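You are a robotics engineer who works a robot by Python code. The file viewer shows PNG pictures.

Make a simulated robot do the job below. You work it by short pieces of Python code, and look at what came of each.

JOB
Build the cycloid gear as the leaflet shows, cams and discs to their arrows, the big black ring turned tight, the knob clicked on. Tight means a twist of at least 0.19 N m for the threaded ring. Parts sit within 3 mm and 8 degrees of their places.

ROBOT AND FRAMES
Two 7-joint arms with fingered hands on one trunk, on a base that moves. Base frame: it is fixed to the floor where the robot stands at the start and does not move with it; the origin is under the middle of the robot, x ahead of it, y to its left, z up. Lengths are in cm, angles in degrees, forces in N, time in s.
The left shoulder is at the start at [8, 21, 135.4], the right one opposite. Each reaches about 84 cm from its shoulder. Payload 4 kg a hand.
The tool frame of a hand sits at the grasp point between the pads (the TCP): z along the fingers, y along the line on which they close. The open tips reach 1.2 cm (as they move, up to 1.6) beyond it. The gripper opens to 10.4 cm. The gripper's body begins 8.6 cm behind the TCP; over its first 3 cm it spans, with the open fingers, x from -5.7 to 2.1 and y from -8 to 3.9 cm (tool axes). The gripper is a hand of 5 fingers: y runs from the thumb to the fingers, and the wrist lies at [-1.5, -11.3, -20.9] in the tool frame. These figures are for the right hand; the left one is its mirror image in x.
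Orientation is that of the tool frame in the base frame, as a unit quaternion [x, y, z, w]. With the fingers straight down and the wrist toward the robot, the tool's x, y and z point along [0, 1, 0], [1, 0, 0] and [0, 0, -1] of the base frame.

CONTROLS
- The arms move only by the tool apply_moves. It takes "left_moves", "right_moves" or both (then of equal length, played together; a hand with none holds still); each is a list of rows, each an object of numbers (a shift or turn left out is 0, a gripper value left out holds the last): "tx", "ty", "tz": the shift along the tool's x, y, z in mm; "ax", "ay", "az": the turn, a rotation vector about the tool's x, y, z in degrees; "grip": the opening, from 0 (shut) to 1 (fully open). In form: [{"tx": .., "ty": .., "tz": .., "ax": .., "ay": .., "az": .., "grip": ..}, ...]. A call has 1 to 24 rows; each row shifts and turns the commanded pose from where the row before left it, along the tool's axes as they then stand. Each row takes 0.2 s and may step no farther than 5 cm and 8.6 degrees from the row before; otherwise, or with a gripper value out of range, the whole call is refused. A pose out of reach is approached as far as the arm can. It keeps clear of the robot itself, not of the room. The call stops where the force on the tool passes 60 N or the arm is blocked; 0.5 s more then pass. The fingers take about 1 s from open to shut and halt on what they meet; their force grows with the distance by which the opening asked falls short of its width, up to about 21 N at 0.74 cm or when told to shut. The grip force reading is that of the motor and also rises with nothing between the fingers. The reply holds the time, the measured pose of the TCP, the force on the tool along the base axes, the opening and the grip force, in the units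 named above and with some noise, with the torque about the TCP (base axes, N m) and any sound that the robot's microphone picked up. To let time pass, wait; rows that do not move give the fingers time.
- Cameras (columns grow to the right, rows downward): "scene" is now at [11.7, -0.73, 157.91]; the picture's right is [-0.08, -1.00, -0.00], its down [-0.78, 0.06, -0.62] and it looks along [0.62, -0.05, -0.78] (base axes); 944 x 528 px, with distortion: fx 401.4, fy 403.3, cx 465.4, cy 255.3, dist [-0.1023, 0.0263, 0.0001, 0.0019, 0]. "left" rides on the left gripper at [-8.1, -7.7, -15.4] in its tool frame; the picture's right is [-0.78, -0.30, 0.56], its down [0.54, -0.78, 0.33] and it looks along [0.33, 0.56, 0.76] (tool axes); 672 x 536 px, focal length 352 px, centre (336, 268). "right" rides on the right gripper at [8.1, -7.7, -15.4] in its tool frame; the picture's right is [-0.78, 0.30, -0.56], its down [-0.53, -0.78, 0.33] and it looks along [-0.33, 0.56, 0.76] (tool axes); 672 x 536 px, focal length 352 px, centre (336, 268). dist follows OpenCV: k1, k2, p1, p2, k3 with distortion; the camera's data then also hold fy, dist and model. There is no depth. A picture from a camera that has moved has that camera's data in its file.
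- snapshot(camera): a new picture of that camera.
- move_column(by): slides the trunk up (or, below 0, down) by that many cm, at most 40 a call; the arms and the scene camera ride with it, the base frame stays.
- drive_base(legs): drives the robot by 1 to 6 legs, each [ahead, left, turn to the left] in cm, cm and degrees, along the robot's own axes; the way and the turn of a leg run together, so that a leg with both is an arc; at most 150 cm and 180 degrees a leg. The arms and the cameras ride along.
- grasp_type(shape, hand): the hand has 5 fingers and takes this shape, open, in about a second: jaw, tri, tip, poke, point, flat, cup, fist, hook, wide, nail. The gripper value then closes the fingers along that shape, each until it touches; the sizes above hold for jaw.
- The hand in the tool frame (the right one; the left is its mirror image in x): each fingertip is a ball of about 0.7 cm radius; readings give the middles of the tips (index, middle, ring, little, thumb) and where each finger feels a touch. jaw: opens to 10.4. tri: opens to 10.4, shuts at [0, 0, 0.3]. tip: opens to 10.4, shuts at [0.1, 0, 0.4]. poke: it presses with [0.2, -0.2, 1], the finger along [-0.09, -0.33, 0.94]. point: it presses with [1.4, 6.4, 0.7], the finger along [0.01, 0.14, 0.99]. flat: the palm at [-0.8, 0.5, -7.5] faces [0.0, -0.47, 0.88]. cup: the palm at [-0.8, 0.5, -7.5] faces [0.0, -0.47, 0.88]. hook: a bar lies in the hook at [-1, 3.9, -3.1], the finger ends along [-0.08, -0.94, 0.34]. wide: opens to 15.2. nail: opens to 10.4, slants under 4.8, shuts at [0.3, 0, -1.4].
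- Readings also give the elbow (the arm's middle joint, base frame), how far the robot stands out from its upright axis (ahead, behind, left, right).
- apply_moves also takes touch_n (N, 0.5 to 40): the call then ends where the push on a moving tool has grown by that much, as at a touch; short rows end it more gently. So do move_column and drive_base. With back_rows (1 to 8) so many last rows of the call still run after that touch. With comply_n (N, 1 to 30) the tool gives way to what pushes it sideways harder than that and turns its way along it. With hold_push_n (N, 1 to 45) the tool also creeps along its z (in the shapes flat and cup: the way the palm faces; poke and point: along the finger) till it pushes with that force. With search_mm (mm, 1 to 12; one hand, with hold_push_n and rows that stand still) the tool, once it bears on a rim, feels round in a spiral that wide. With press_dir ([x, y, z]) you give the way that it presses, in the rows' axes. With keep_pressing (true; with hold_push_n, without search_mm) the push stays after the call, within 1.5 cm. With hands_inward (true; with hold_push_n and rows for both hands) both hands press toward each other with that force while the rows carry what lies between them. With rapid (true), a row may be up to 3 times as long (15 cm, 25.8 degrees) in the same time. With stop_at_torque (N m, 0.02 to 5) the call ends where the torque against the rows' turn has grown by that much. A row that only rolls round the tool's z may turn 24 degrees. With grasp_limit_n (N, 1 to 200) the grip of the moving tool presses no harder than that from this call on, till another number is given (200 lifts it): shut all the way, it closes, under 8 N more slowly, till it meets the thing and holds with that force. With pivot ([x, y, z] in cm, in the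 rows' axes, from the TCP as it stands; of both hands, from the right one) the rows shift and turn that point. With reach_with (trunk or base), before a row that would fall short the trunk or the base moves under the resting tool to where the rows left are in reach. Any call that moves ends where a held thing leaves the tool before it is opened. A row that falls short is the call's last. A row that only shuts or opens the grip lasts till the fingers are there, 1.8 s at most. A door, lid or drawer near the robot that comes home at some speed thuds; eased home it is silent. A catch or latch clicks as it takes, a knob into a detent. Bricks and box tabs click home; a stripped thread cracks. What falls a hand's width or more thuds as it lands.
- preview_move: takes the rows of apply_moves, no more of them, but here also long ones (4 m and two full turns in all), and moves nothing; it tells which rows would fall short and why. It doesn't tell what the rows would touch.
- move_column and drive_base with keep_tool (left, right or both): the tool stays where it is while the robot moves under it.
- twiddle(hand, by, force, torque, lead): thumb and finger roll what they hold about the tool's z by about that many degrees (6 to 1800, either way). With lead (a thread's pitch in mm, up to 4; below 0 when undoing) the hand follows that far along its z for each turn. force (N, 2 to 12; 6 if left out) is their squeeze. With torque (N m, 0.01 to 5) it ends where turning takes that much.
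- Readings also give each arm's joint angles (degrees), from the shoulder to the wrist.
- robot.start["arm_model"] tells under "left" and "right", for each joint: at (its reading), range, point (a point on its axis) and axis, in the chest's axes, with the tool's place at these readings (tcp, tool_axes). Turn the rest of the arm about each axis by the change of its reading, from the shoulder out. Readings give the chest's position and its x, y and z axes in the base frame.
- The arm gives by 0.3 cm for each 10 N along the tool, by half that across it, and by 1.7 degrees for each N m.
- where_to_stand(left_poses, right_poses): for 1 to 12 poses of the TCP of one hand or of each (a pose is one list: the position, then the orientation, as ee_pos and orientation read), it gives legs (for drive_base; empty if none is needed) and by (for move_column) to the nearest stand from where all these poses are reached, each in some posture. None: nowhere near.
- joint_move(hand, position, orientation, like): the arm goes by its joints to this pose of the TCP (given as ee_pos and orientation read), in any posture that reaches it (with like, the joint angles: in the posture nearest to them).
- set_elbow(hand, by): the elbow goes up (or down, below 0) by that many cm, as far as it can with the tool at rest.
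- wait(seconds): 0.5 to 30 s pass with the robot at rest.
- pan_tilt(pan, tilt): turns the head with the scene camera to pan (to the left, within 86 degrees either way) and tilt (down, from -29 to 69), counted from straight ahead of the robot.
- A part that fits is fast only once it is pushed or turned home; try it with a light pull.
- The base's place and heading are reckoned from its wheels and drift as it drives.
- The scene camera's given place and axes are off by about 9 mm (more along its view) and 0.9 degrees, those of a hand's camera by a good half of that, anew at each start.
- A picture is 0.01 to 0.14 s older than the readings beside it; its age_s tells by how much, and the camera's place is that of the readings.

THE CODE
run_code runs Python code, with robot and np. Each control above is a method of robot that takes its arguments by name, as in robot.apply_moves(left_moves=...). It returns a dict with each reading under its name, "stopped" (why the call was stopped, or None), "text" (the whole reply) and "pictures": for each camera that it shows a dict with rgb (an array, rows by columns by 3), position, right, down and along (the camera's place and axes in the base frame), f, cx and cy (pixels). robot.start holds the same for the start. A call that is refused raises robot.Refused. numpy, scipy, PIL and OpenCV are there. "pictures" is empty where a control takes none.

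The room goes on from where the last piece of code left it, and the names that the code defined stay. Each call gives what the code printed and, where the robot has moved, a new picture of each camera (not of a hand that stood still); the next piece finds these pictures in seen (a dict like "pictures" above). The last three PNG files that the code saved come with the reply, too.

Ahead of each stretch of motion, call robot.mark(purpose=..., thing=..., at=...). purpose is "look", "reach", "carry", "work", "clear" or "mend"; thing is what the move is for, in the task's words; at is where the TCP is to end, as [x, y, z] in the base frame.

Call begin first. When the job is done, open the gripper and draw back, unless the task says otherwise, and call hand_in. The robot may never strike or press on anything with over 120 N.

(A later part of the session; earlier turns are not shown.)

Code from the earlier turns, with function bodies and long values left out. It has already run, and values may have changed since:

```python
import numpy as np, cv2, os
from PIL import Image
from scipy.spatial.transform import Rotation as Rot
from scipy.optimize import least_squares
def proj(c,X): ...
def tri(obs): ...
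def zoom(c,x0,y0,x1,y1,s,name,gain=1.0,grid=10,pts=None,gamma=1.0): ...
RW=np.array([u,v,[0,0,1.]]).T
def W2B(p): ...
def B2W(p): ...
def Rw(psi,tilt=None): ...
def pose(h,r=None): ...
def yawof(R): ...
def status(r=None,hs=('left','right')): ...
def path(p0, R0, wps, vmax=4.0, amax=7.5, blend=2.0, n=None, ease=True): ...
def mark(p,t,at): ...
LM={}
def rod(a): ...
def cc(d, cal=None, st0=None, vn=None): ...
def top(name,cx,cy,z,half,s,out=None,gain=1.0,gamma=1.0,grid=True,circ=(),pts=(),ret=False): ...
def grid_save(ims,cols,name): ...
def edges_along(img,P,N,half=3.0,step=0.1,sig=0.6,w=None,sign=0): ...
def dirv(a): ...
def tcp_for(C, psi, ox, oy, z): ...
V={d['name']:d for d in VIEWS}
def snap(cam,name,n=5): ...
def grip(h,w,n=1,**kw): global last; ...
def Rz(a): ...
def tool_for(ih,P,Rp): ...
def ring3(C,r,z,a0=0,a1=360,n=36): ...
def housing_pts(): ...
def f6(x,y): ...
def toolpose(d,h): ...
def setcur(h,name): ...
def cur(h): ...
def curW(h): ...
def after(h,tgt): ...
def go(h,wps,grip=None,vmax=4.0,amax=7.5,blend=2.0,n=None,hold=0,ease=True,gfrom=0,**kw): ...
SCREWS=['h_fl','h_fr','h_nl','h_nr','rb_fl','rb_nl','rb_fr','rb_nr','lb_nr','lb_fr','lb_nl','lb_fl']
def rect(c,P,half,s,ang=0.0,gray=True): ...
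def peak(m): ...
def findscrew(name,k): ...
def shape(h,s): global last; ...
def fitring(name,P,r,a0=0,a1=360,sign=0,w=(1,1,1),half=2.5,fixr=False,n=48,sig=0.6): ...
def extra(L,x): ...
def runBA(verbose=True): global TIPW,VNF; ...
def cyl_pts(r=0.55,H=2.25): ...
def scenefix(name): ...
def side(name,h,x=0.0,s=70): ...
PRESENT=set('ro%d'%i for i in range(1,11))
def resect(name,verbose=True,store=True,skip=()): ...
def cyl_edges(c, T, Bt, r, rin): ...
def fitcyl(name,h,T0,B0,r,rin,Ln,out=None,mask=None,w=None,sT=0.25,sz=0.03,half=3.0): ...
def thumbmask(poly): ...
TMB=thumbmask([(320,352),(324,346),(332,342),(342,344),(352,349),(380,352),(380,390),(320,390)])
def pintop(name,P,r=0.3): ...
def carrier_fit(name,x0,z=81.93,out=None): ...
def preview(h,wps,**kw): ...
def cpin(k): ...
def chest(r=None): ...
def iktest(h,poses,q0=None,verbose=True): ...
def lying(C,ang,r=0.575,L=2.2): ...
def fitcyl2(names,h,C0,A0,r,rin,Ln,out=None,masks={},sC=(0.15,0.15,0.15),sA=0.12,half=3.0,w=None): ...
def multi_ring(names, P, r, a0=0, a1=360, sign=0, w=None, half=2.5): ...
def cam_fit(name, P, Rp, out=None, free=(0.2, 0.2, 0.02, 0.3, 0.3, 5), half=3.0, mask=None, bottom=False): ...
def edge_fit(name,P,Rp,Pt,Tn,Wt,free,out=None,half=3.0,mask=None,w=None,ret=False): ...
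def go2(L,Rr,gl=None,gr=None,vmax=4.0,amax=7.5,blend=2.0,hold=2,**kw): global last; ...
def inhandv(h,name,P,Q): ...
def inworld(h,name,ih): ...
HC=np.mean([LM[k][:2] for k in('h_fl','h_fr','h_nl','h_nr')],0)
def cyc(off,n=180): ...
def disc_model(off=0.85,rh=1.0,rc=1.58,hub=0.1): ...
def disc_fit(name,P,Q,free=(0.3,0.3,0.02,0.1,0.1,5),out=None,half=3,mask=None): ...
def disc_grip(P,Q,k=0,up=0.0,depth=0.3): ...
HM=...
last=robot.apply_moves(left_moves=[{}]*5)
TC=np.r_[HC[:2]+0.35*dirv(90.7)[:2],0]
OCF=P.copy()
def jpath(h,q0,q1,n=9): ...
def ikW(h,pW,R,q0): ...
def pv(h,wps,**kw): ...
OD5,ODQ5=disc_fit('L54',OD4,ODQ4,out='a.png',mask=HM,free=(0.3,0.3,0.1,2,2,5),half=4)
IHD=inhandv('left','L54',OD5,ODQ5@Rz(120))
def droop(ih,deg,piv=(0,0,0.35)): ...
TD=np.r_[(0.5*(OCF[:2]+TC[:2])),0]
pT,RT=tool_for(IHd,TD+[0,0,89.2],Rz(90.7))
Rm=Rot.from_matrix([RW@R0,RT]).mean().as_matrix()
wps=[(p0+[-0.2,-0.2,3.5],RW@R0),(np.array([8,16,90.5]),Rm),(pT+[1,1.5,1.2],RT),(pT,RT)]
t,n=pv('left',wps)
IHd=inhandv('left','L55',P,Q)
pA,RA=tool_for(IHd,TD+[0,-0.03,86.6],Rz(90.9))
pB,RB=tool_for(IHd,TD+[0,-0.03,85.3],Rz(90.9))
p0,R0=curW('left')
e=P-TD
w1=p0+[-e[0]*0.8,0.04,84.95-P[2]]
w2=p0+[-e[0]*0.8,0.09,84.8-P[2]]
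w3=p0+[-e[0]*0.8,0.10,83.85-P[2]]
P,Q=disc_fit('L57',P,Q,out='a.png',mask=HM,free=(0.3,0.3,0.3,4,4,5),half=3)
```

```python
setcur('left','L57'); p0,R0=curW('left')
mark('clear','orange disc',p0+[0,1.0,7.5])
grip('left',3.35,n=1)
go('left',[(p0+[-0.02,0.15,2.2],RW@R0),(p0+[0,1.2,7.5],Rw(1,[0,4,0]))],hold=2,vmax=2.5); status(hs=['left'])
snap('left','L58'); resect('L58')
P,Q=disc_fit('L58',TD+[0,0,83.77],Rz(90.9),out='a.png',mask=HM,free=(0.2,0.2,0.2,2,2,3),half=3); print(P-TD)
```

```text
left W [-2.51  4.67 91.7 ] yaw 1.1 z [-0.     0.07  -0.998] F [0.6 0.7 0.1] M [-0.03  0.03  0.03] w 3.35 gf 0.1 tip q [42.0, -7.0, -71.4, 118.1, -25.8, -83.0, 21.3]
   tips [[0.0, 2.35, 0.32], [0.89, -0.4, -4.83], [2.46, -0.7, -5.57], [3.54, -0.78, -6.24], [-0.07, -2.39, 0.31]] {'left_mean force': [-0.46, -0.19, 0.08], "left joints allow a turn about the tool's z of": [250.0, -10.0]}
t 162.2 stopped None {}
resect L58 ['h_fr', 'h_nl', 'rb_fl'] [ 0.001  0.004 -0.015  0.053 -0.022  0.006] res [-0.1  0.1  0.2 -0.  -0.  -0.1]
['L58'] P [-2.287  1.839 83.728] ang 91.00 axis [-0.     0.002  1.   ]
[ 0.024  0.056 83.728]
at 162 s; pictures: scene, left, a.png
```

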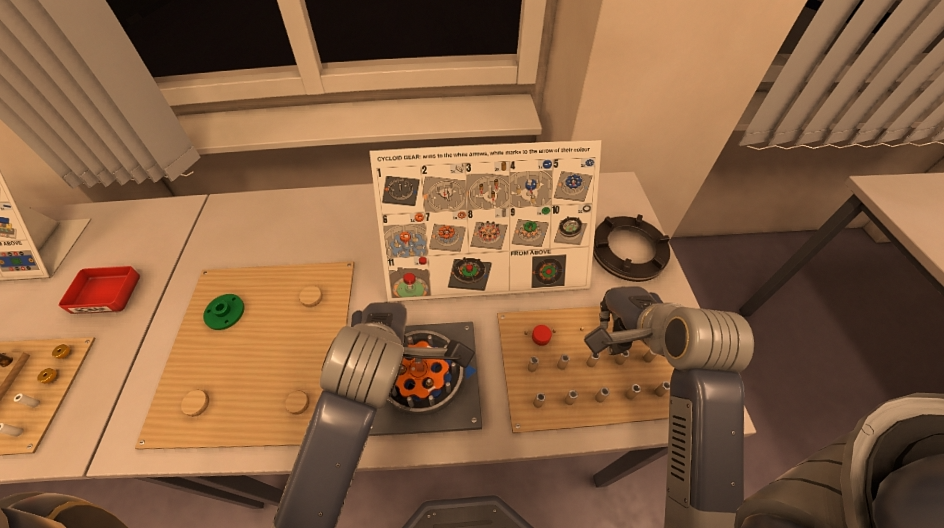

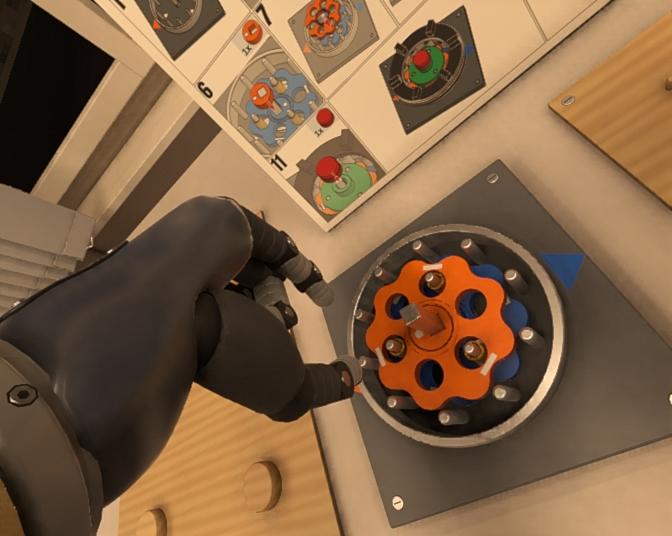

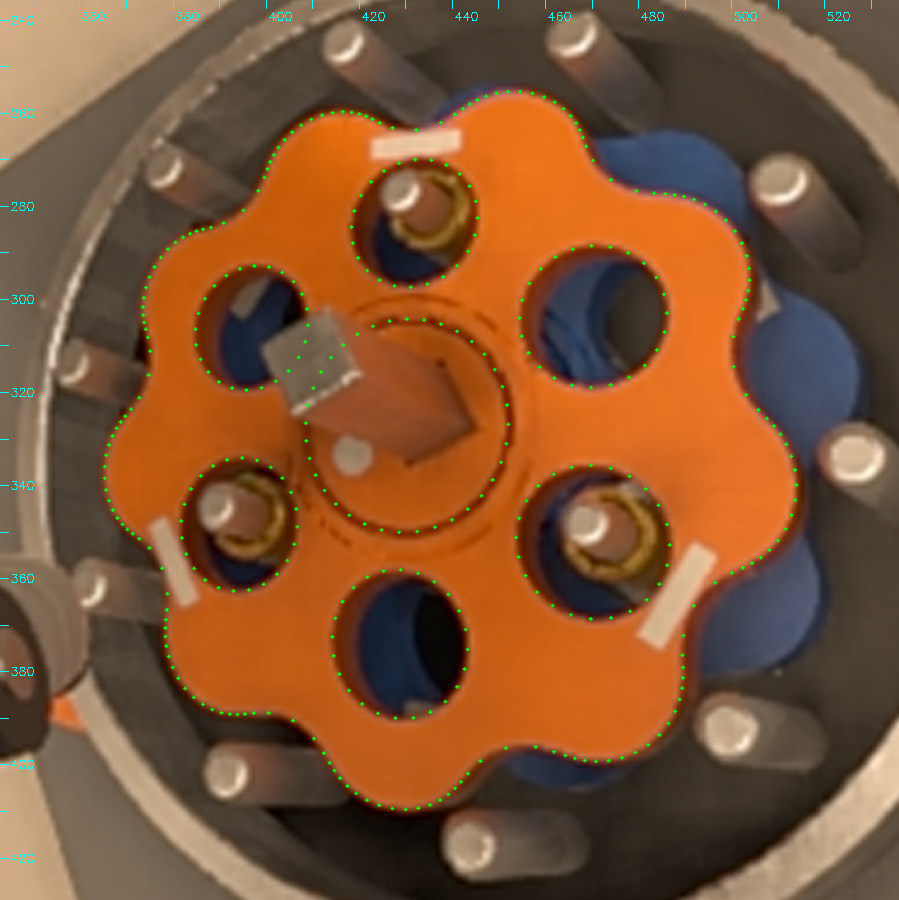

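```python
ODF,ODQF=P.copy(),Q.copy()
def seenin(X,minpx=4):
    out=[]
    for n in V:
        c=cc(n); d=(X-c['position'])@c['along']
        if d>3:
            uv=proj(c,X)[0]; H,Wd=c['rgb'].shape[:2]
            if 0<uv[0]<Wd and 0<uv[1]<H and c['f']/d>minpx:
                v=(X-c['position']); out.append((n,float(round(c['f']/d,1)),round(np.degrees(np.arcsin(-v[2]/np.linalg.norm(v)))),round(np.degrees(np.arctan2(v[1],v[0]))),tuple(int(a) for a in uv)))
    return out
snap('scene','S58')
GC=np.array([12.7,42.5,81.5]); L=seenin(GC); print(L)
ims=[]
for n in ['L1','L35','L37','L38','S58','R28']:
    c=cc(n); uv=proj(c,GC)[0]; hw=6*c['f']/((GC-c['position'])@c['along'])
    ims.append(zoom(V[n],uv[0]-hw,uv[1]-hw,uv[0]+hw,uv[1]+hw,600/(2*hw),None,gamma=0.6))
grid_save(ims,3,'a.png')
```

```text
[('L0', 5.5, 40, 32, (249, 313)), ('S1', 4.7, 50, 48, (239, 328)), ('L1', 7.0, 44, 83, (253, 497)), ('L2', 7.0, 42, 51, (259, 332)), ('S2', 4.7, 50, 48, (240, 328)), ('L3', 8.0, 35, 51, (213, 319)), ('S3', 5.1, 47, 48, (223, 309)), ('L4', 8.3, 27, 55, (243, 177)), ('S4', 5.1, 47, 48, (223, 309)), ('L5', 9.1, 22, 55, (208, 150)), ('L6', 6.4, 21, 72, (168, 227)), ('S6', 5.1, 47, 48, (223, 309)), ('L7', 6.5, 21, 71, (160, 233)), ('L8', 7.0, 16, 71, (124, 220)), ('L9', 6.3, 22, 71, (172, 238)), ('L10', 9.5, 44, 51, (274, 314)), ('S10', 5.1, 47, 48, (223, 309)), ('S12', 5.1, 47, 48, (223, 309)), ('S23', 5.1, 47, 48, (223, 309)), ('R26', 7.3, 23, 71, (154, 133)), ('S26', 5.1, 47, 48, (223, 309)), ('R27', 7.4, 22, 71, (150, 123)), ('S27', 5.1, 47, 48, (223, 309)), ('R28', 6.9, 25, 71, (167, 150)), ('L29', 10.6, 28, 58, (150, 341)), ('S29', 5.1, 47, 48, (223, 309)), ('L30', 11.1, 26, 58, (132, 334)), ('S34', 5.1, 47, 48, (223, 309)), ('L35', 12.9, 35, 34, (338, 100)), ('L36', 13.7, 32,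 33, (319, 82)), ('L37', 13.1, 34, 34, (333, 94)), ('L38', 13.1, 34, 33, (333, 93)), ('L39', 8.3, 25, 63, (38, 379)), ('L43', 8.5, 28, 62, (37, 377)), ('S43', 5.1, 47, 48, (223, 309)), ('L47', 6.7, 23, 71, (150, 241)), ('L48', 6.7, 23, 71, (146, 239)), ('L49', 7.0, 20, 71, (128, 232)), ('L50', 6.7, 25, 69, (154, 276)), ('L55', 8.4, 26, 63, (41, 376)), ('L56', 8.7, 22, 63, (21, 361)), ('L57', 8.9, 20, 63, (7, 360)), ('L58', 7.0, 25, 64, (149, 373)), ('S58', 5.1, 47, 48, (223, 309))]
at 162 s; pictures: a.png
```

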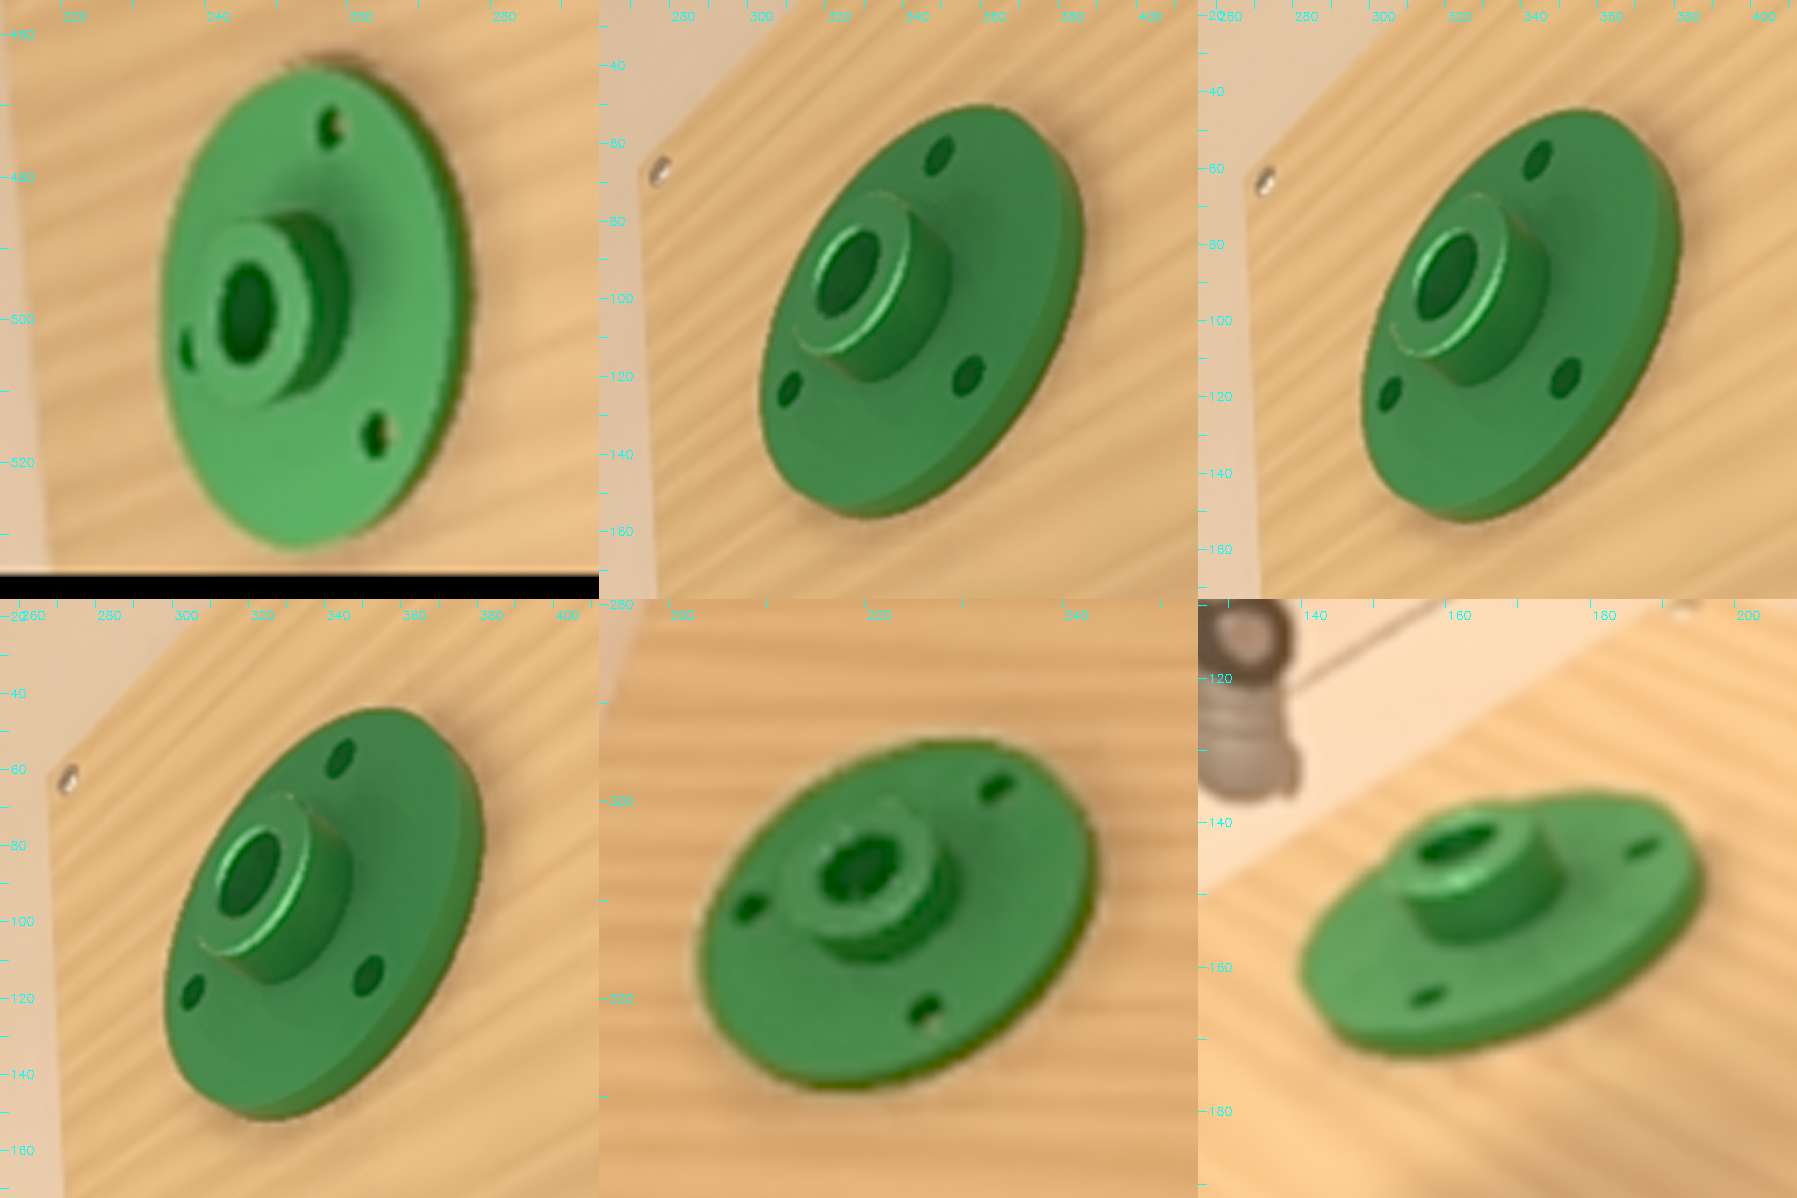

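```python
def unz(n,px,py,i):
    c=cc(n); uv=proj(c,GC)[0]; hw=6*c['f']/((GC-c['position'])@c['along']); s=600/(2*hw)
    return np.array([uv[0]-hw+(px-599*(i%3))/s,uv[1]-hw+(py-599*(i//3))/s])
ns=['L1','L35','L37','L38','S58','R28']
obs={'hubtop':[(246,313),(847,272),(1446,274),(249,873),(859,871),(1456,841)],
 'hA':[(332,128),(940,157),(1539,159),(340,760),(997,788),(1640,848)],
 'hB':[(377,434),(967,375),(1565,377),(369,976),(927,1013),(1428,996)],
 'hC':[None,(789,388),(1390,394),(192,992),(750,908),None]}
GP={}
for k,o in obs.items():
    X,res=tri([(cc(n),unz(n,*p,i)) for i,(n,p) in enumerate(zip(ns,o)) if p]); GP[k]=X; print(k,X.round(2),res)
Cn=(GP['hA']+GP['hB']+GP['hC'])/3; print(Cn)
for k in ('hA','hB','hC'):
    d=GP[k]-Cn; print(k,np.linalg.norm(d[:2]),np.degrees(np.arctan2(d[1],d[0])))
print('plate',multi_ring(['L1','L35','L37','S58','L29'],np.r_[Cn[:2],81.05],4.2))
print('hole',multi_ring(['L1','L35','L37','S58'],GP['hubtop'],0.85))
print('hub',multi_ring(['L1','L35','L37','S58'],GP['hubtop'],1.5))
ims=[top(n,Cn[0],Cn[1],z,5,60,None,gamma=0.6) for n,z in (('L35',81.05),('L35',GP['hubtop'][2]),('L1',81.05),('L1',GP['hubtop'][2]))]
grid_save(ims,2,'a.png')
```

```text
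hubtop [12.67 42.7  82.76] [array([-0. ,  0.3]), array([0.2, 0.6]), array([-0. , -0.1]), array([-0.3, -0.1]), array([ 0.1, -0.2]), array([0.2, 0. ])]
hA [15.38 41.2  81.38] [array([-0.3,  0.3]), array([-0.1,  0.4]), array([-0.1, -0.1]), array([ 0.1, -0.7]), array([0. , 0.2]), array([0.5, 0.1])]
hB [10.05 41.15 81.36] [array([-0.3,  0.2]), array([0.3, 0.5]), array([ 0.3, -0.3]), array([-0.2, -0.3]), array([-0.1, -0. ]), array([0.2, 0.1])]
hC [12.7  45.86 81.36] [array([-0. ,  0.7]), array([-0.1, -0.5]), array([-0. , -0.2]), array([ 0.1, -0. ])]
[12.71  42.738 81.368]
hA 3.0819709528944825 -29.98685473305011
hB 3.0977743022590496 -149.24219546569438
hC 3.124615015514478 90.13546016449091
plate [12.732 42.668 81.061  4.378]
hole [12.712 42.755 82.705  0.858]
hub [12.601 42.661 82.834  1.633]
at 162 s; pictures: a.png
```

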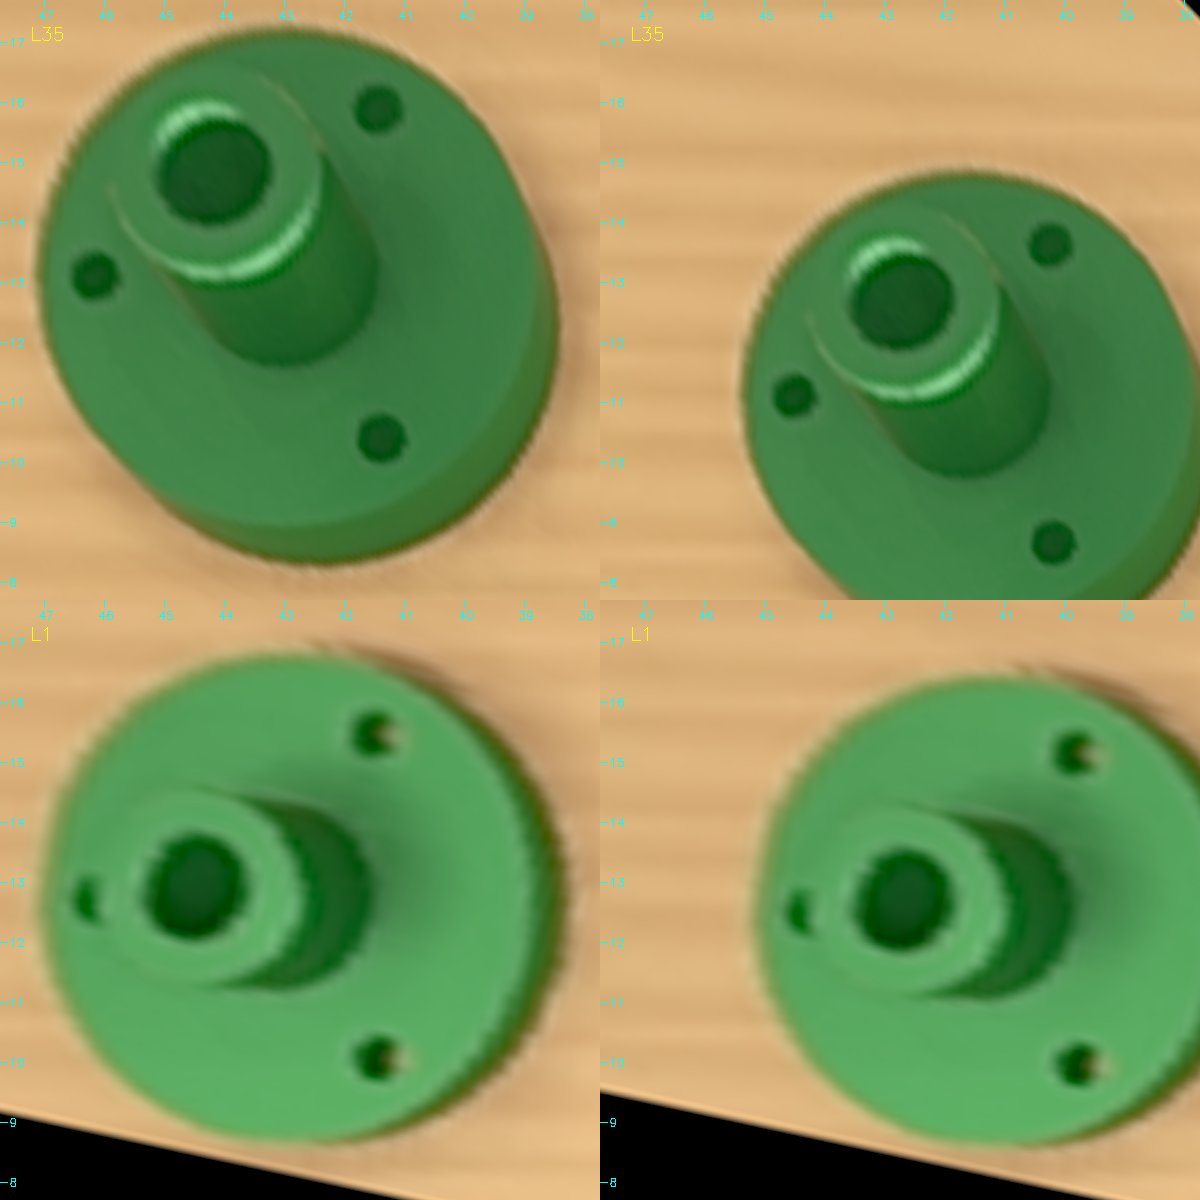

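```python
GC=np.array([12.71,42.74,81.37]); GQ=Rz(90.3)
for n in ['R%d'%i for i in range(10,29)]:
    r=V[n]['read']; p,R=toolpose(n,'right')
    print(n,p.round(2),'yaw %.0f'%np.degrees(np.arctan2(R[1,1],R[0,1])),r['right_shape'],r['right_gripper_width'],r['right_finger_force'],r['right_fingertips'][0],r['right_fingertips'][4],r.get('right_touch'))
print(SCREWS)
print(last['right_joint angles'],last['right_elbow'])
```

```text
R10 [  5.81 -37.5   86.85] yaw 30 tip 2.41 0.0 [-0.06, 2.02, 0.37] [0.03, -2.12, 0.29] None
R11 [  6.02 -37.96  82.65] yaw 30 tip 0.02 8.0 [0.23, 0.3, 0.34] [-0.03, -0.63, 0.27] None
R12 [  5.98 -37.94  82.64] yaw 30 tip 0.02 8.0 [0.23, 0.3, 0.34] [-0.03, -0.63, 0.27] None
R13 [  2.31 -38.47  82.08] yaw -9 tip 2.2 0.0 [-0.01, 1.9, 0.38] [0.04, -2.01, 0.3] None
R14 [  2.32 -38.41  82.06] yaw -9 tip 0.45 4.3 [0.11, 0.96, 0.52] [-0.02, -1.22, 0.35] [[0.06, 0.52, 0.45], None, None, None, [-0.02, -0.56, 0.23]]
R15 [-4.96  0.12 87.17] yaw -30 tip 0.52 4.3 [0.11, 0.96, 0.52] [-0.02, -1.22, 0.35] [[0.1, 0.65, 0.47], None, None, None, [-0.05, -0.61, 0.28]]
R16 [-4.82 -0.24 85.88] yaw -30 tip 0.52 3.7 [0.11, 0.96, 0.52] [-0.02, -1.22, 0.35] [[0.07, 0.62, 0.43], None, None, None, [0.01, -0.59, 0.33]]
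R17 [-4.92 -0.19 88.26] yaw -30 tip 2.28 0.1 [-0.03, 1.82, 0.36] [0.03, -1.85, 0.32] None
R18 [ -4.77 -37.6   82.05] yaw -0 tip 2.33 0.1 [0.02, 1.81, 0.45] [0.03, -1.85, 0.32] None
R19 [-2.57  4.59 86.79] yaw 20 tip 0.98 4.1 [0.11, 1.09, 0.46] [-0.01, -1.2, 0.25] [[0.11, 0.73, 0.37], None, None, None, [0.07, -0.54, 0.29]]
R20 [-2.47  4.64 85.13] yaw 20 tip 0.98 3.7 [0.11, 1.09, 0.46] [-0.01, -1.2, 0.25] [[0.12, 0.62, 0.45], None, None, None, [-0.07, -0.48, 0.4]]
R21 [-2.52  4.73 90.72] yaw 20 tip 2.13 0.1 [0.0, 1.82, 0.38] [0.01, -1.72, 0.32] None
R22 [  1.38 -43.65  84.06] yaw -42 tip 2.06 0.1 [-0.01, 1.73, 0.31] [0.01, -1.72, 0.32] None
R23 [  0.95 -43.31  81.75] yaw -42 tip 2.06 0.0 [-0.01, 1.73, 0.31] [0.01, -1.72, 0.32] [[0.3, 1.94, 1.24], None, None, None, None]
R24 [  0.93 -43.3   81.72] yaw -42 tip 0.52 1.2 [0.02, 1.17, 0.52] [0.0, -1.2, 0.28] [[0.33, 1.24, 1.18], None, None, None, [0.09, -0.58, 0.48]]
R25 [  1.02 -43.2   83.44] yaw -42 tip 0.52 2.9 [0.1, 0.93, 0.5] [0.0, -1.23, 0.26] [[0.03, 0.41, 0.55], None, None, None, [0.18, -0.62, 0.44]]
R26 [ 0.99 -0.39 86.69] yaw 20 tip 0.52 3.2 [0.1, 0.93, 0.5] [0.0, -1.23, 0.26] [[0.04, 0.42, 0.54], None, None, None, [0.21, -0.7, 0.42]]
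R27 [ 0.75 -0.53 85.56] yaw 20 tip 0.52 2.6 [0.1, 0.93, 0.5] [0.0, -1.23, 0.26] [[0.09, 0.42, 0.61], None, None, None, [0.24, -0.68, 0.43]]
R28 [ 0.67 -0.48 89.7 ] yaw 20 tip 1.85 0.1 [-0.01, 1.71, 0.37] [0.02, -1.75, 0.33] None
['h_fl', 'h_fr', 'h_nl', 'h_nr', 'rb_fl', 'rb_nl', 'rb_fr', 'rb_nr', 'lb_nr', 'lb_fr', 'lb_nl', 'lb_fl']
[-18.4, -10.2, 33.0, 123.7, 12.6, -78.5, -9.8] [51.01, -39.62, 98.33]
at 162 s; pictures: none, as the robot has not moved
```

```python
setcur('left','L58')
RY=0.0; ROX,ROY=0.04,-0.06
ZH=85.6; ZG=83.25
def rhover(k): return tcp_for(LM[k],RY,ROX,ROY,ZH)
GY=-5
Lw=[(np.array([4,26,91.]),Rw(GY)),(tcp_for(GC,GY,0.04,0.05,85.6),Rw(GY))]
Rr=[(rhover('ro1')+[0,-1.5,3.0],Rw(RY)),(rhover('ro1'),Rw(RY))]
print(pv('left',Lw),pv('right',Rr))
mark('clear','left hand away from the housing, over the green cover',Lw[-1][0])
shape('left','tri')
mark('reach','steel roller 1',np.r_[rhover('ro1')[:2],ZG])
go2(Lw,Rr,gl=4.7,gr=2.5,hold=3); status()
snap('right','R59'); resect('R59'); snap('left','L59'); resect('L59')
f=fitring('R59',LM['ro1'],0.52,sign=1,half=4); print(f[:3],toolpose('R59','right')[0])
uv=proj(cc('R59'),LM['ro1']-[0,0,1.5])[0]
zoom(V['R59'],uv[0]-60,uv[1]-60,uv[0]+60,uv[1]+60,7,'a.png',gamma=0.7,pts=f[3]);
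```

```text
('every row is in reach', 12) ('every row is in reach', 5)
left W [12.73 42.67 85.59] yaw -5.0 z [ 0.001 -0.002 -1.   ] F [-0.6  0.6  0.4] M [0.01 0.01 0.  ] w 4.63 gf 0.0 tri q [56.5, 37.5, -34.1, 61.6, 41.7, -63.1, -37.5]
   tips [[-0.85, 3.02, 0.36], [0.89, 3.07, 0.35], [2.51, -0.72, -5.48], [3.54, -0.78, -6.24], [0.01, -3.17, 0.36]] {'left_mean force': [0.31, 0.01, 0.03], "left joints allow a turn about the tool's z of": [60.0, -140.0]}
right W [ -1.99 -18.71  85.4 ] yaw 0.1 z [-0.002 -0.001 -1.   ] F [-0.1  0.2  0. ] M [-0.    0.02  0.  ] w 2.27 gf 0.2 tip q [-27.9, -15.2, 11.7, 115.2, -8.9, -65.1, 19.9]
   tips [[-0.03, 1.89, 0.43], [-0.86, -0.5, -4.74], [-2.43, -0.72, -5.56], [-3.72, -0.74, -6.17], [0.01, -1.96, 0.33]] {'right_mean force': [-0.1, 0.1, -0.08], "right joints allow a turn about the tool's z of": [80.0, -100.0]}
t 167.1 stopped None {}
resect R59 ['h_fr', 'rb_fl', 'rb_nl', 'ro6', 'ro7'] [-0.026  0.002 -0.002  0.003  0.084 -0.023] res [ 0.1  0.3  0.2  0.2 -0.1  0.3 -0.1 -0.9  0.2  0.1]
no marks L59
(array([ -2.137, -18.454,  84.131]), np.float64(0.4415281084214775), np.float64(0.01059685479369979)) [ -2.054 -18.716  85.453]
at 167 s; pictures: scene, right, left, a.png
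```

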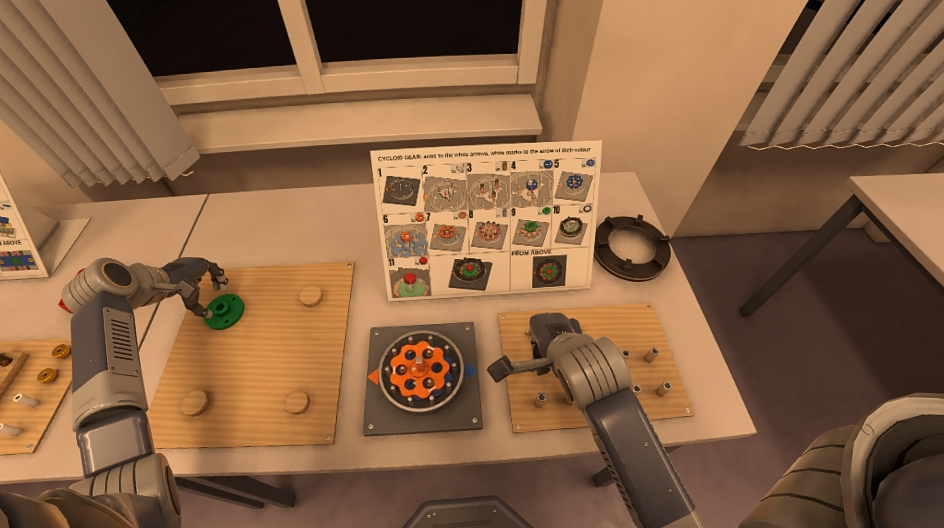

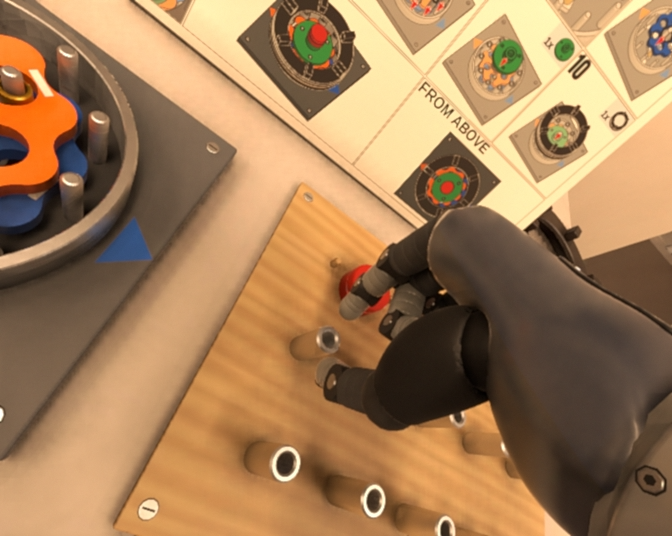

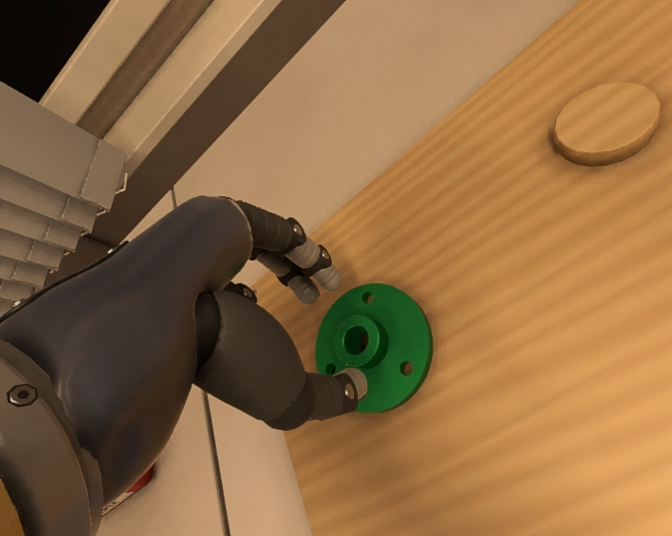

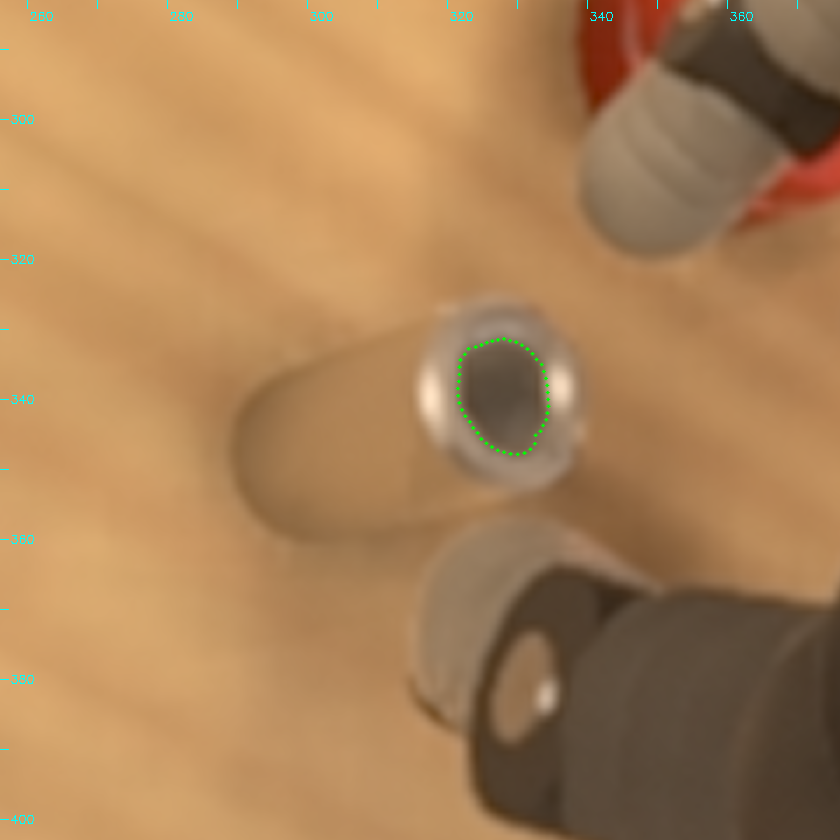

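```python
RL=3.6
def rollfit(name,T0,B0,out=None,mask=TMB,sT=0.2,sB=0.2,sz=0.03,half=3.0,rigid=0,wts=(0.35,0.8,1,1),rin=0.5):
    # world-frame fit of a roller: top centre and bottom centre; rigid>0: prior on the tilt (cm over its length)
    c=cc(name); x0=np.r_[T0,B0[:2]].astype(float); x=x0.copy()
    def ends(x):
        return x[:3],np.r_[x[3:5],x[2]-np.sqrt(RL**2-np.sum((x[3:5]-x[:2])**2))]
    def model(x):
        T,B=ends(x); P,Tn,L=cyl_edges(c,T,B,0.75,rin); U=proj(c,P); t=proj(c,P+0.01*Tn)-U
        N=np.c_[t[:,1],-t[:,0]]; return U,N/np.linalg.norm(N,axis=1)[:,None],L
    for it in range(6):
        U,N,L=model(x); E,m,ok=edges_along(c['f32'],U,N,half=half if it<2 else 1.6)
        if mask is not None: ok&=~mask(U)
        wt=np.clip(m/6,0,1)*ok*np.array(wts)[L]
        def f(y):
            e=np.sum((model(y)[0]-E)*N,1)/0.5
            return np.r_[wt*np.sign(e)*np.sqrt(np.log1p(e*e)),(y-x0)/np.array([sT,sT,sz,sB,sB]),((y[3:]-y[:2])-(x0[3:]-x0[:2]))/(rigid or 10)]
        x=least_squares(f,x).x
    T,B=ends(x); U,N,L=model(x); e=abs(np.sum((U-E)*N,1))
    good=[int(((e<0.7)&(wt>0.15)&(L==l)).sum()) for l in range(4)]
    if out is not None:
        mid=U.mean(0); hw=max(40,abs(U-mid).max()+16)
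        im=zoom(V[name],mid[0]-hw,mid[1]-hw,mid[0]+hw,mid[1]+hw,700/(2*hw),None,gamma=0.7,pts=U[wt>0.1])
        if isinstance(out,str): Image.fromarray(im).save(out)
        else: out.append(im)
    return T,B,good
ims=[]
for k in ('ro1','ro6'):
    T,B,g=rollfit('R59',LM[k],LM[k]-[0,0,RL],out=ims,mask=None,rigid=0.03); print(k,T,B,g,T-LM[k])
grid_save(ims,2,'a.png')
```

```text
ro1 [ -2.124 -18.512  84.146] [ -2.074 -18.484  80.546] [18, 12, 24, 25] [-0.062  0.018  0.015]
ro6 [ -8.525 -18.565  84.138] [ -8.534 -18.547  80.538] [19, 12, 20, 23] [0.008 0.014 0.019]
at 167 s; pictures: a.png
```

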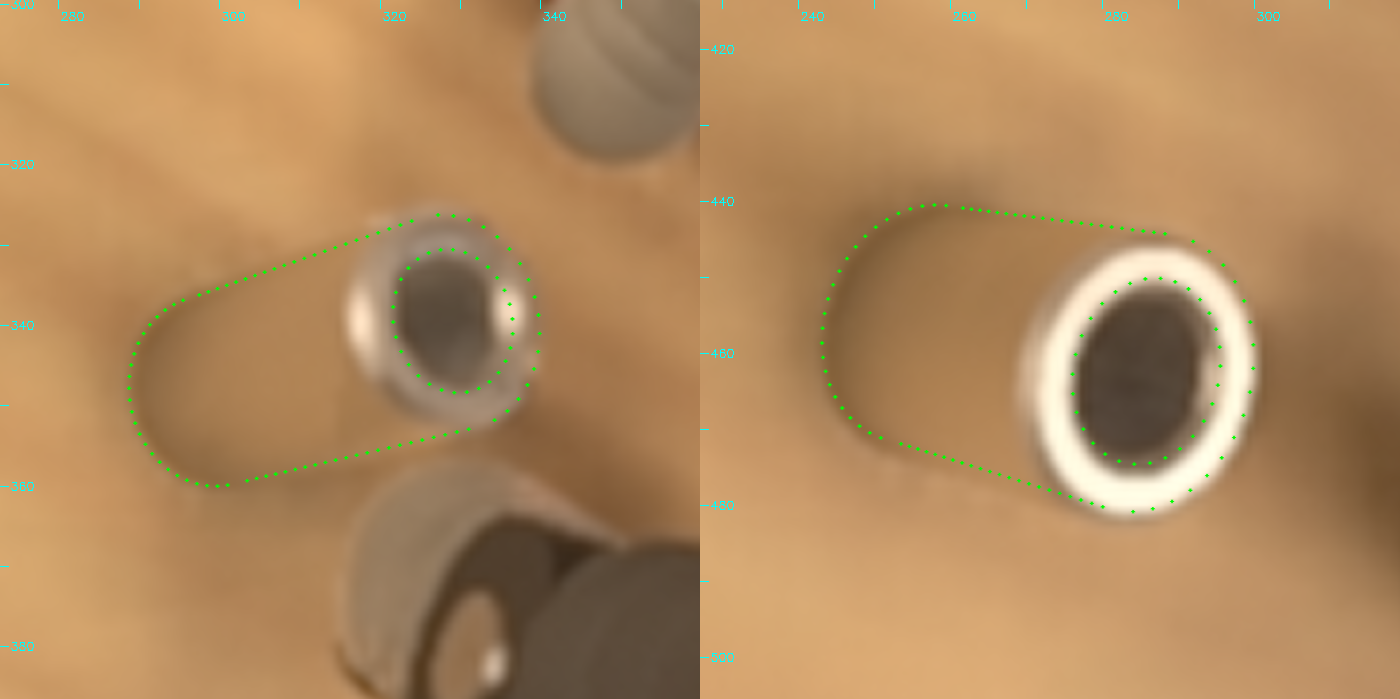

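```python
def rpick(k,view,C=None):
    setcur('right',view); C=LM[k] if C is None else C
    go('right',[(tcp_for(C,RY,ROX,ROY,ZG),Rw(RY))],n=3,hold=1)
    grip('right',0,n=2,grasp_limit_n=4.5)
    PRESENT.discard(k)
    print('picked',k,'w',last['right_gripper_width'],'gf',last['right_finger_force'],last['right_fingertips'][0],last['right_fingertips'][4],last.get('right_touch'),last['right_contact_force'],last['clock'])
C1=np.array([-2.09,-18.5,84.13])
rpick('ro1','R59',C1)
snap('right','R60'); resect('R60')
T,B,g=rollfit('R60',C1,C1-[0,0,RL],out='a.png'); p,R=toolpose('R60','right'); print(T,B,g,p); Tt,Bt=(T-p)@R,(B-p)@R; print(Tt,Bt)
```

```text
picked ro1 w 1.29 gf 4.4 [0.13, 1.19, 0.4] [-0.02, -1.52, 0.28] [[0.09, 0.69, 0.41], None, None, None, [-0.04, -0.92, 0.26]] [-0.1, 0.0, -0.3] 169.5
resect R60 ['h_fr', 'rb_fl', 'ro6', 'ro7'] [-0.013 -0.001 -0.001 -0.083 -0.009  0.017] res [-0.1  0.3 -0.3  0.2 -0.1 -0.6  0.2  0.4]
[ -2.18  -18.405  84.13 ] [ -2.082 -18.53   80.533] [18, 11, 22, 20] [ -1.984 -18.531  83.218]
[ 0.125 -0.196 -0.912] [ 0.006 -0.098  2.685]
at 170 s; pictures: scene, right, a.png
```

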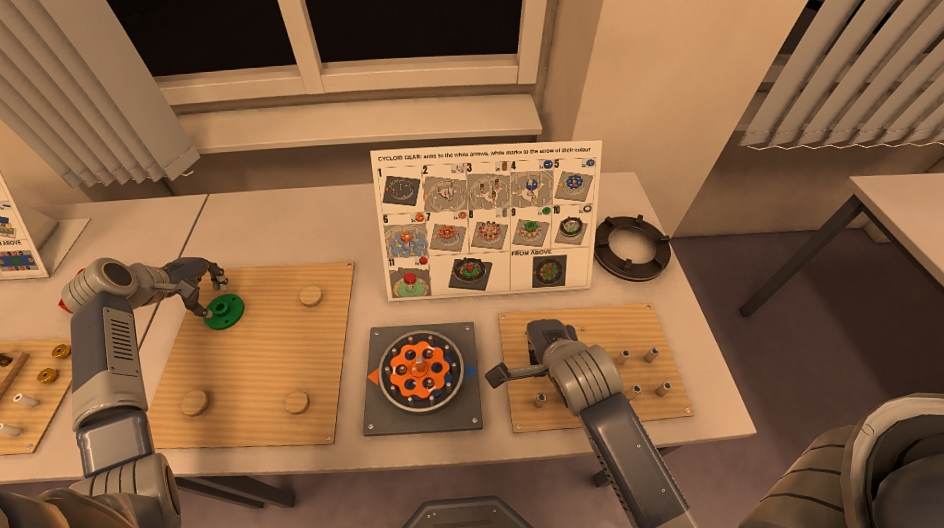

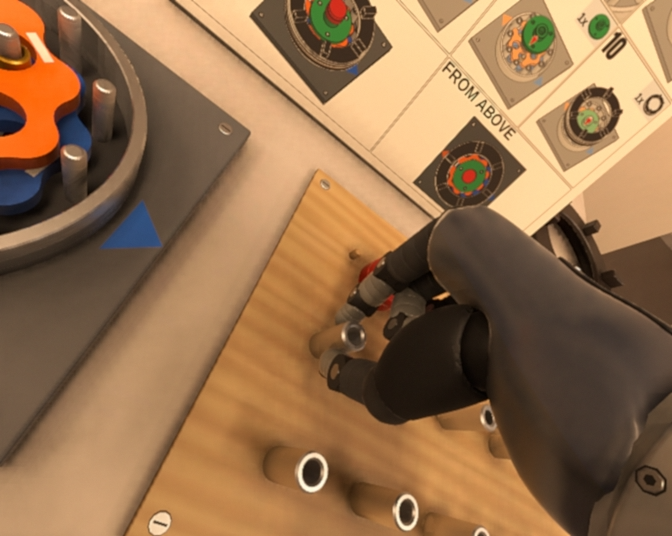

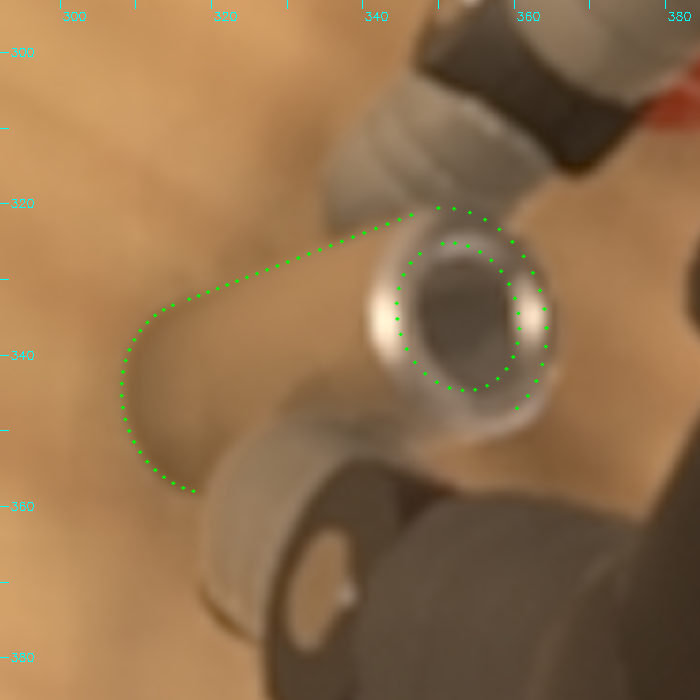

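```python
def rpin(k): return np.r_[HC[:2]+5.8*dirv(90.72+36*k)[:2],84.7]
def clear_shaft(h,wps,drop,**kw):
    p0,R0=cur(h); ps=path(p0,R0,[(W2B(p),R) for p,R in wps],**kw); P=np.array([B2W(p0)]+[B2W(p) for p,R in ps])
    S=np.concatenate([np.linspace(P[i],P[i+1],12) for i in range(len(P)-1)])
    dh=np.linalg.norm(S[:,:2]-HC[:2],axis=1); zb=S[:,2]-drop
    m=np.hypot(np.clip(dh-1.5,0,None),np.clip(zb-87.52,0,None)).min()
    return round(float(m),2),len(ps)
def rcarry(k,view,Bt,gap=0.55):
    setcur('right',view); p0,R0=curW('right'); Rr_=Rw(RY); Rwk=RW.T@Rr_
    ph=rpin(k)+[0,0,gap]-Rwk@Bt
    d=ph-p0; d[2]=0; L=np.linalg.norm(d); e=d/L
    s=np.clip((np.r_[HC[:2],0]-p0*[1,1,0])@e,0,L); near=np.linalg.norm((p0+e*s-np.r_[HC[:2],0])[:2])<3.2
    zt=(88.6+Bt[2]) if near else ph[2]+1.3
    wps=[(np.r_[p0[:2],85.2+Bt[2]],Rr_),(np.r_[(p0+e*min(5,0.3*L))[:2],zt],Rr_),(np.r_[(ph-e*1.2)[:2],zt],Rr_),(ph,Rr_)]
    print('clear',clear_shaft('right',wps,Bt[2],vmax=3.6,blend=1.6))
    mark('carry','steel roller',np.r_[ph[:2],85.3])
    go('right',wps,vmax=3.6,blend=1.6,hold=3)
    print('at pin',k,B2W(pose('right')[0])-ph,'w',last['right_gripper_width'],'gf',last['right_finger_force'],last['stopped'],last['clock'])
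def rmeasure(k,name,Tt,Bt,out):
    snap('right',name); resect(name); p,R=toolpose(name,'right')
    T,B,g=rollfit(name,p+R@Tt,p+R@Bt,out=out,wts=(0.1,0.4,1,1),sT=0.12,sB=0.15,sz=0.02)
    print('B-pin',(B-rpin(k)).round(3),'tilt',(T-B)[:2].round(2),'good',g,'Bt',((B-p)@R).round(2),'shift',((B-p)@R-Bt).round(2))
    return T,B,p,R
Tt=np.array([0.05,-0.13,Tt[2]])
rcarry(0,'R60',Bt)
T,B,p,R=rmeasure(0,'R61',Tt,Bt,'a.png')
uv=proj(cc('R61'),rpin(0))[0]
zoom(V['R61'],uv[0]-80,uv[1]-90,uv[0]+100,uv[1]+90,5,'b.png',gamma=0.7,pts=proj(cc('R61'),np.concatenate([ring3(rpin(k)[:2],0.425,84.62,0,360,16) for k in range(10)])));
```

```text
clear (1.05, 11)
at pin 0 [-0.014  0.265  0.075] w 1.29 gf 4.2 None 172.4
resect R61 ['h_fl', 'h_nl', 'lb_nr'] [-0.007  0.004  0.004  0.008  0.042 -0.029] res [ 0.2 -0.1 -0.1  0.2  0.  -0.1]
B-pin [0.073 0.291 0.618] tilt [-0.09  0.05] good [0, 13, 19, 21] Bt [ 0.07 -0.07  2.69] shift [0.06 0.02 0.  ]
at 172 s; pictures: scene, right, a.png, b.png
```

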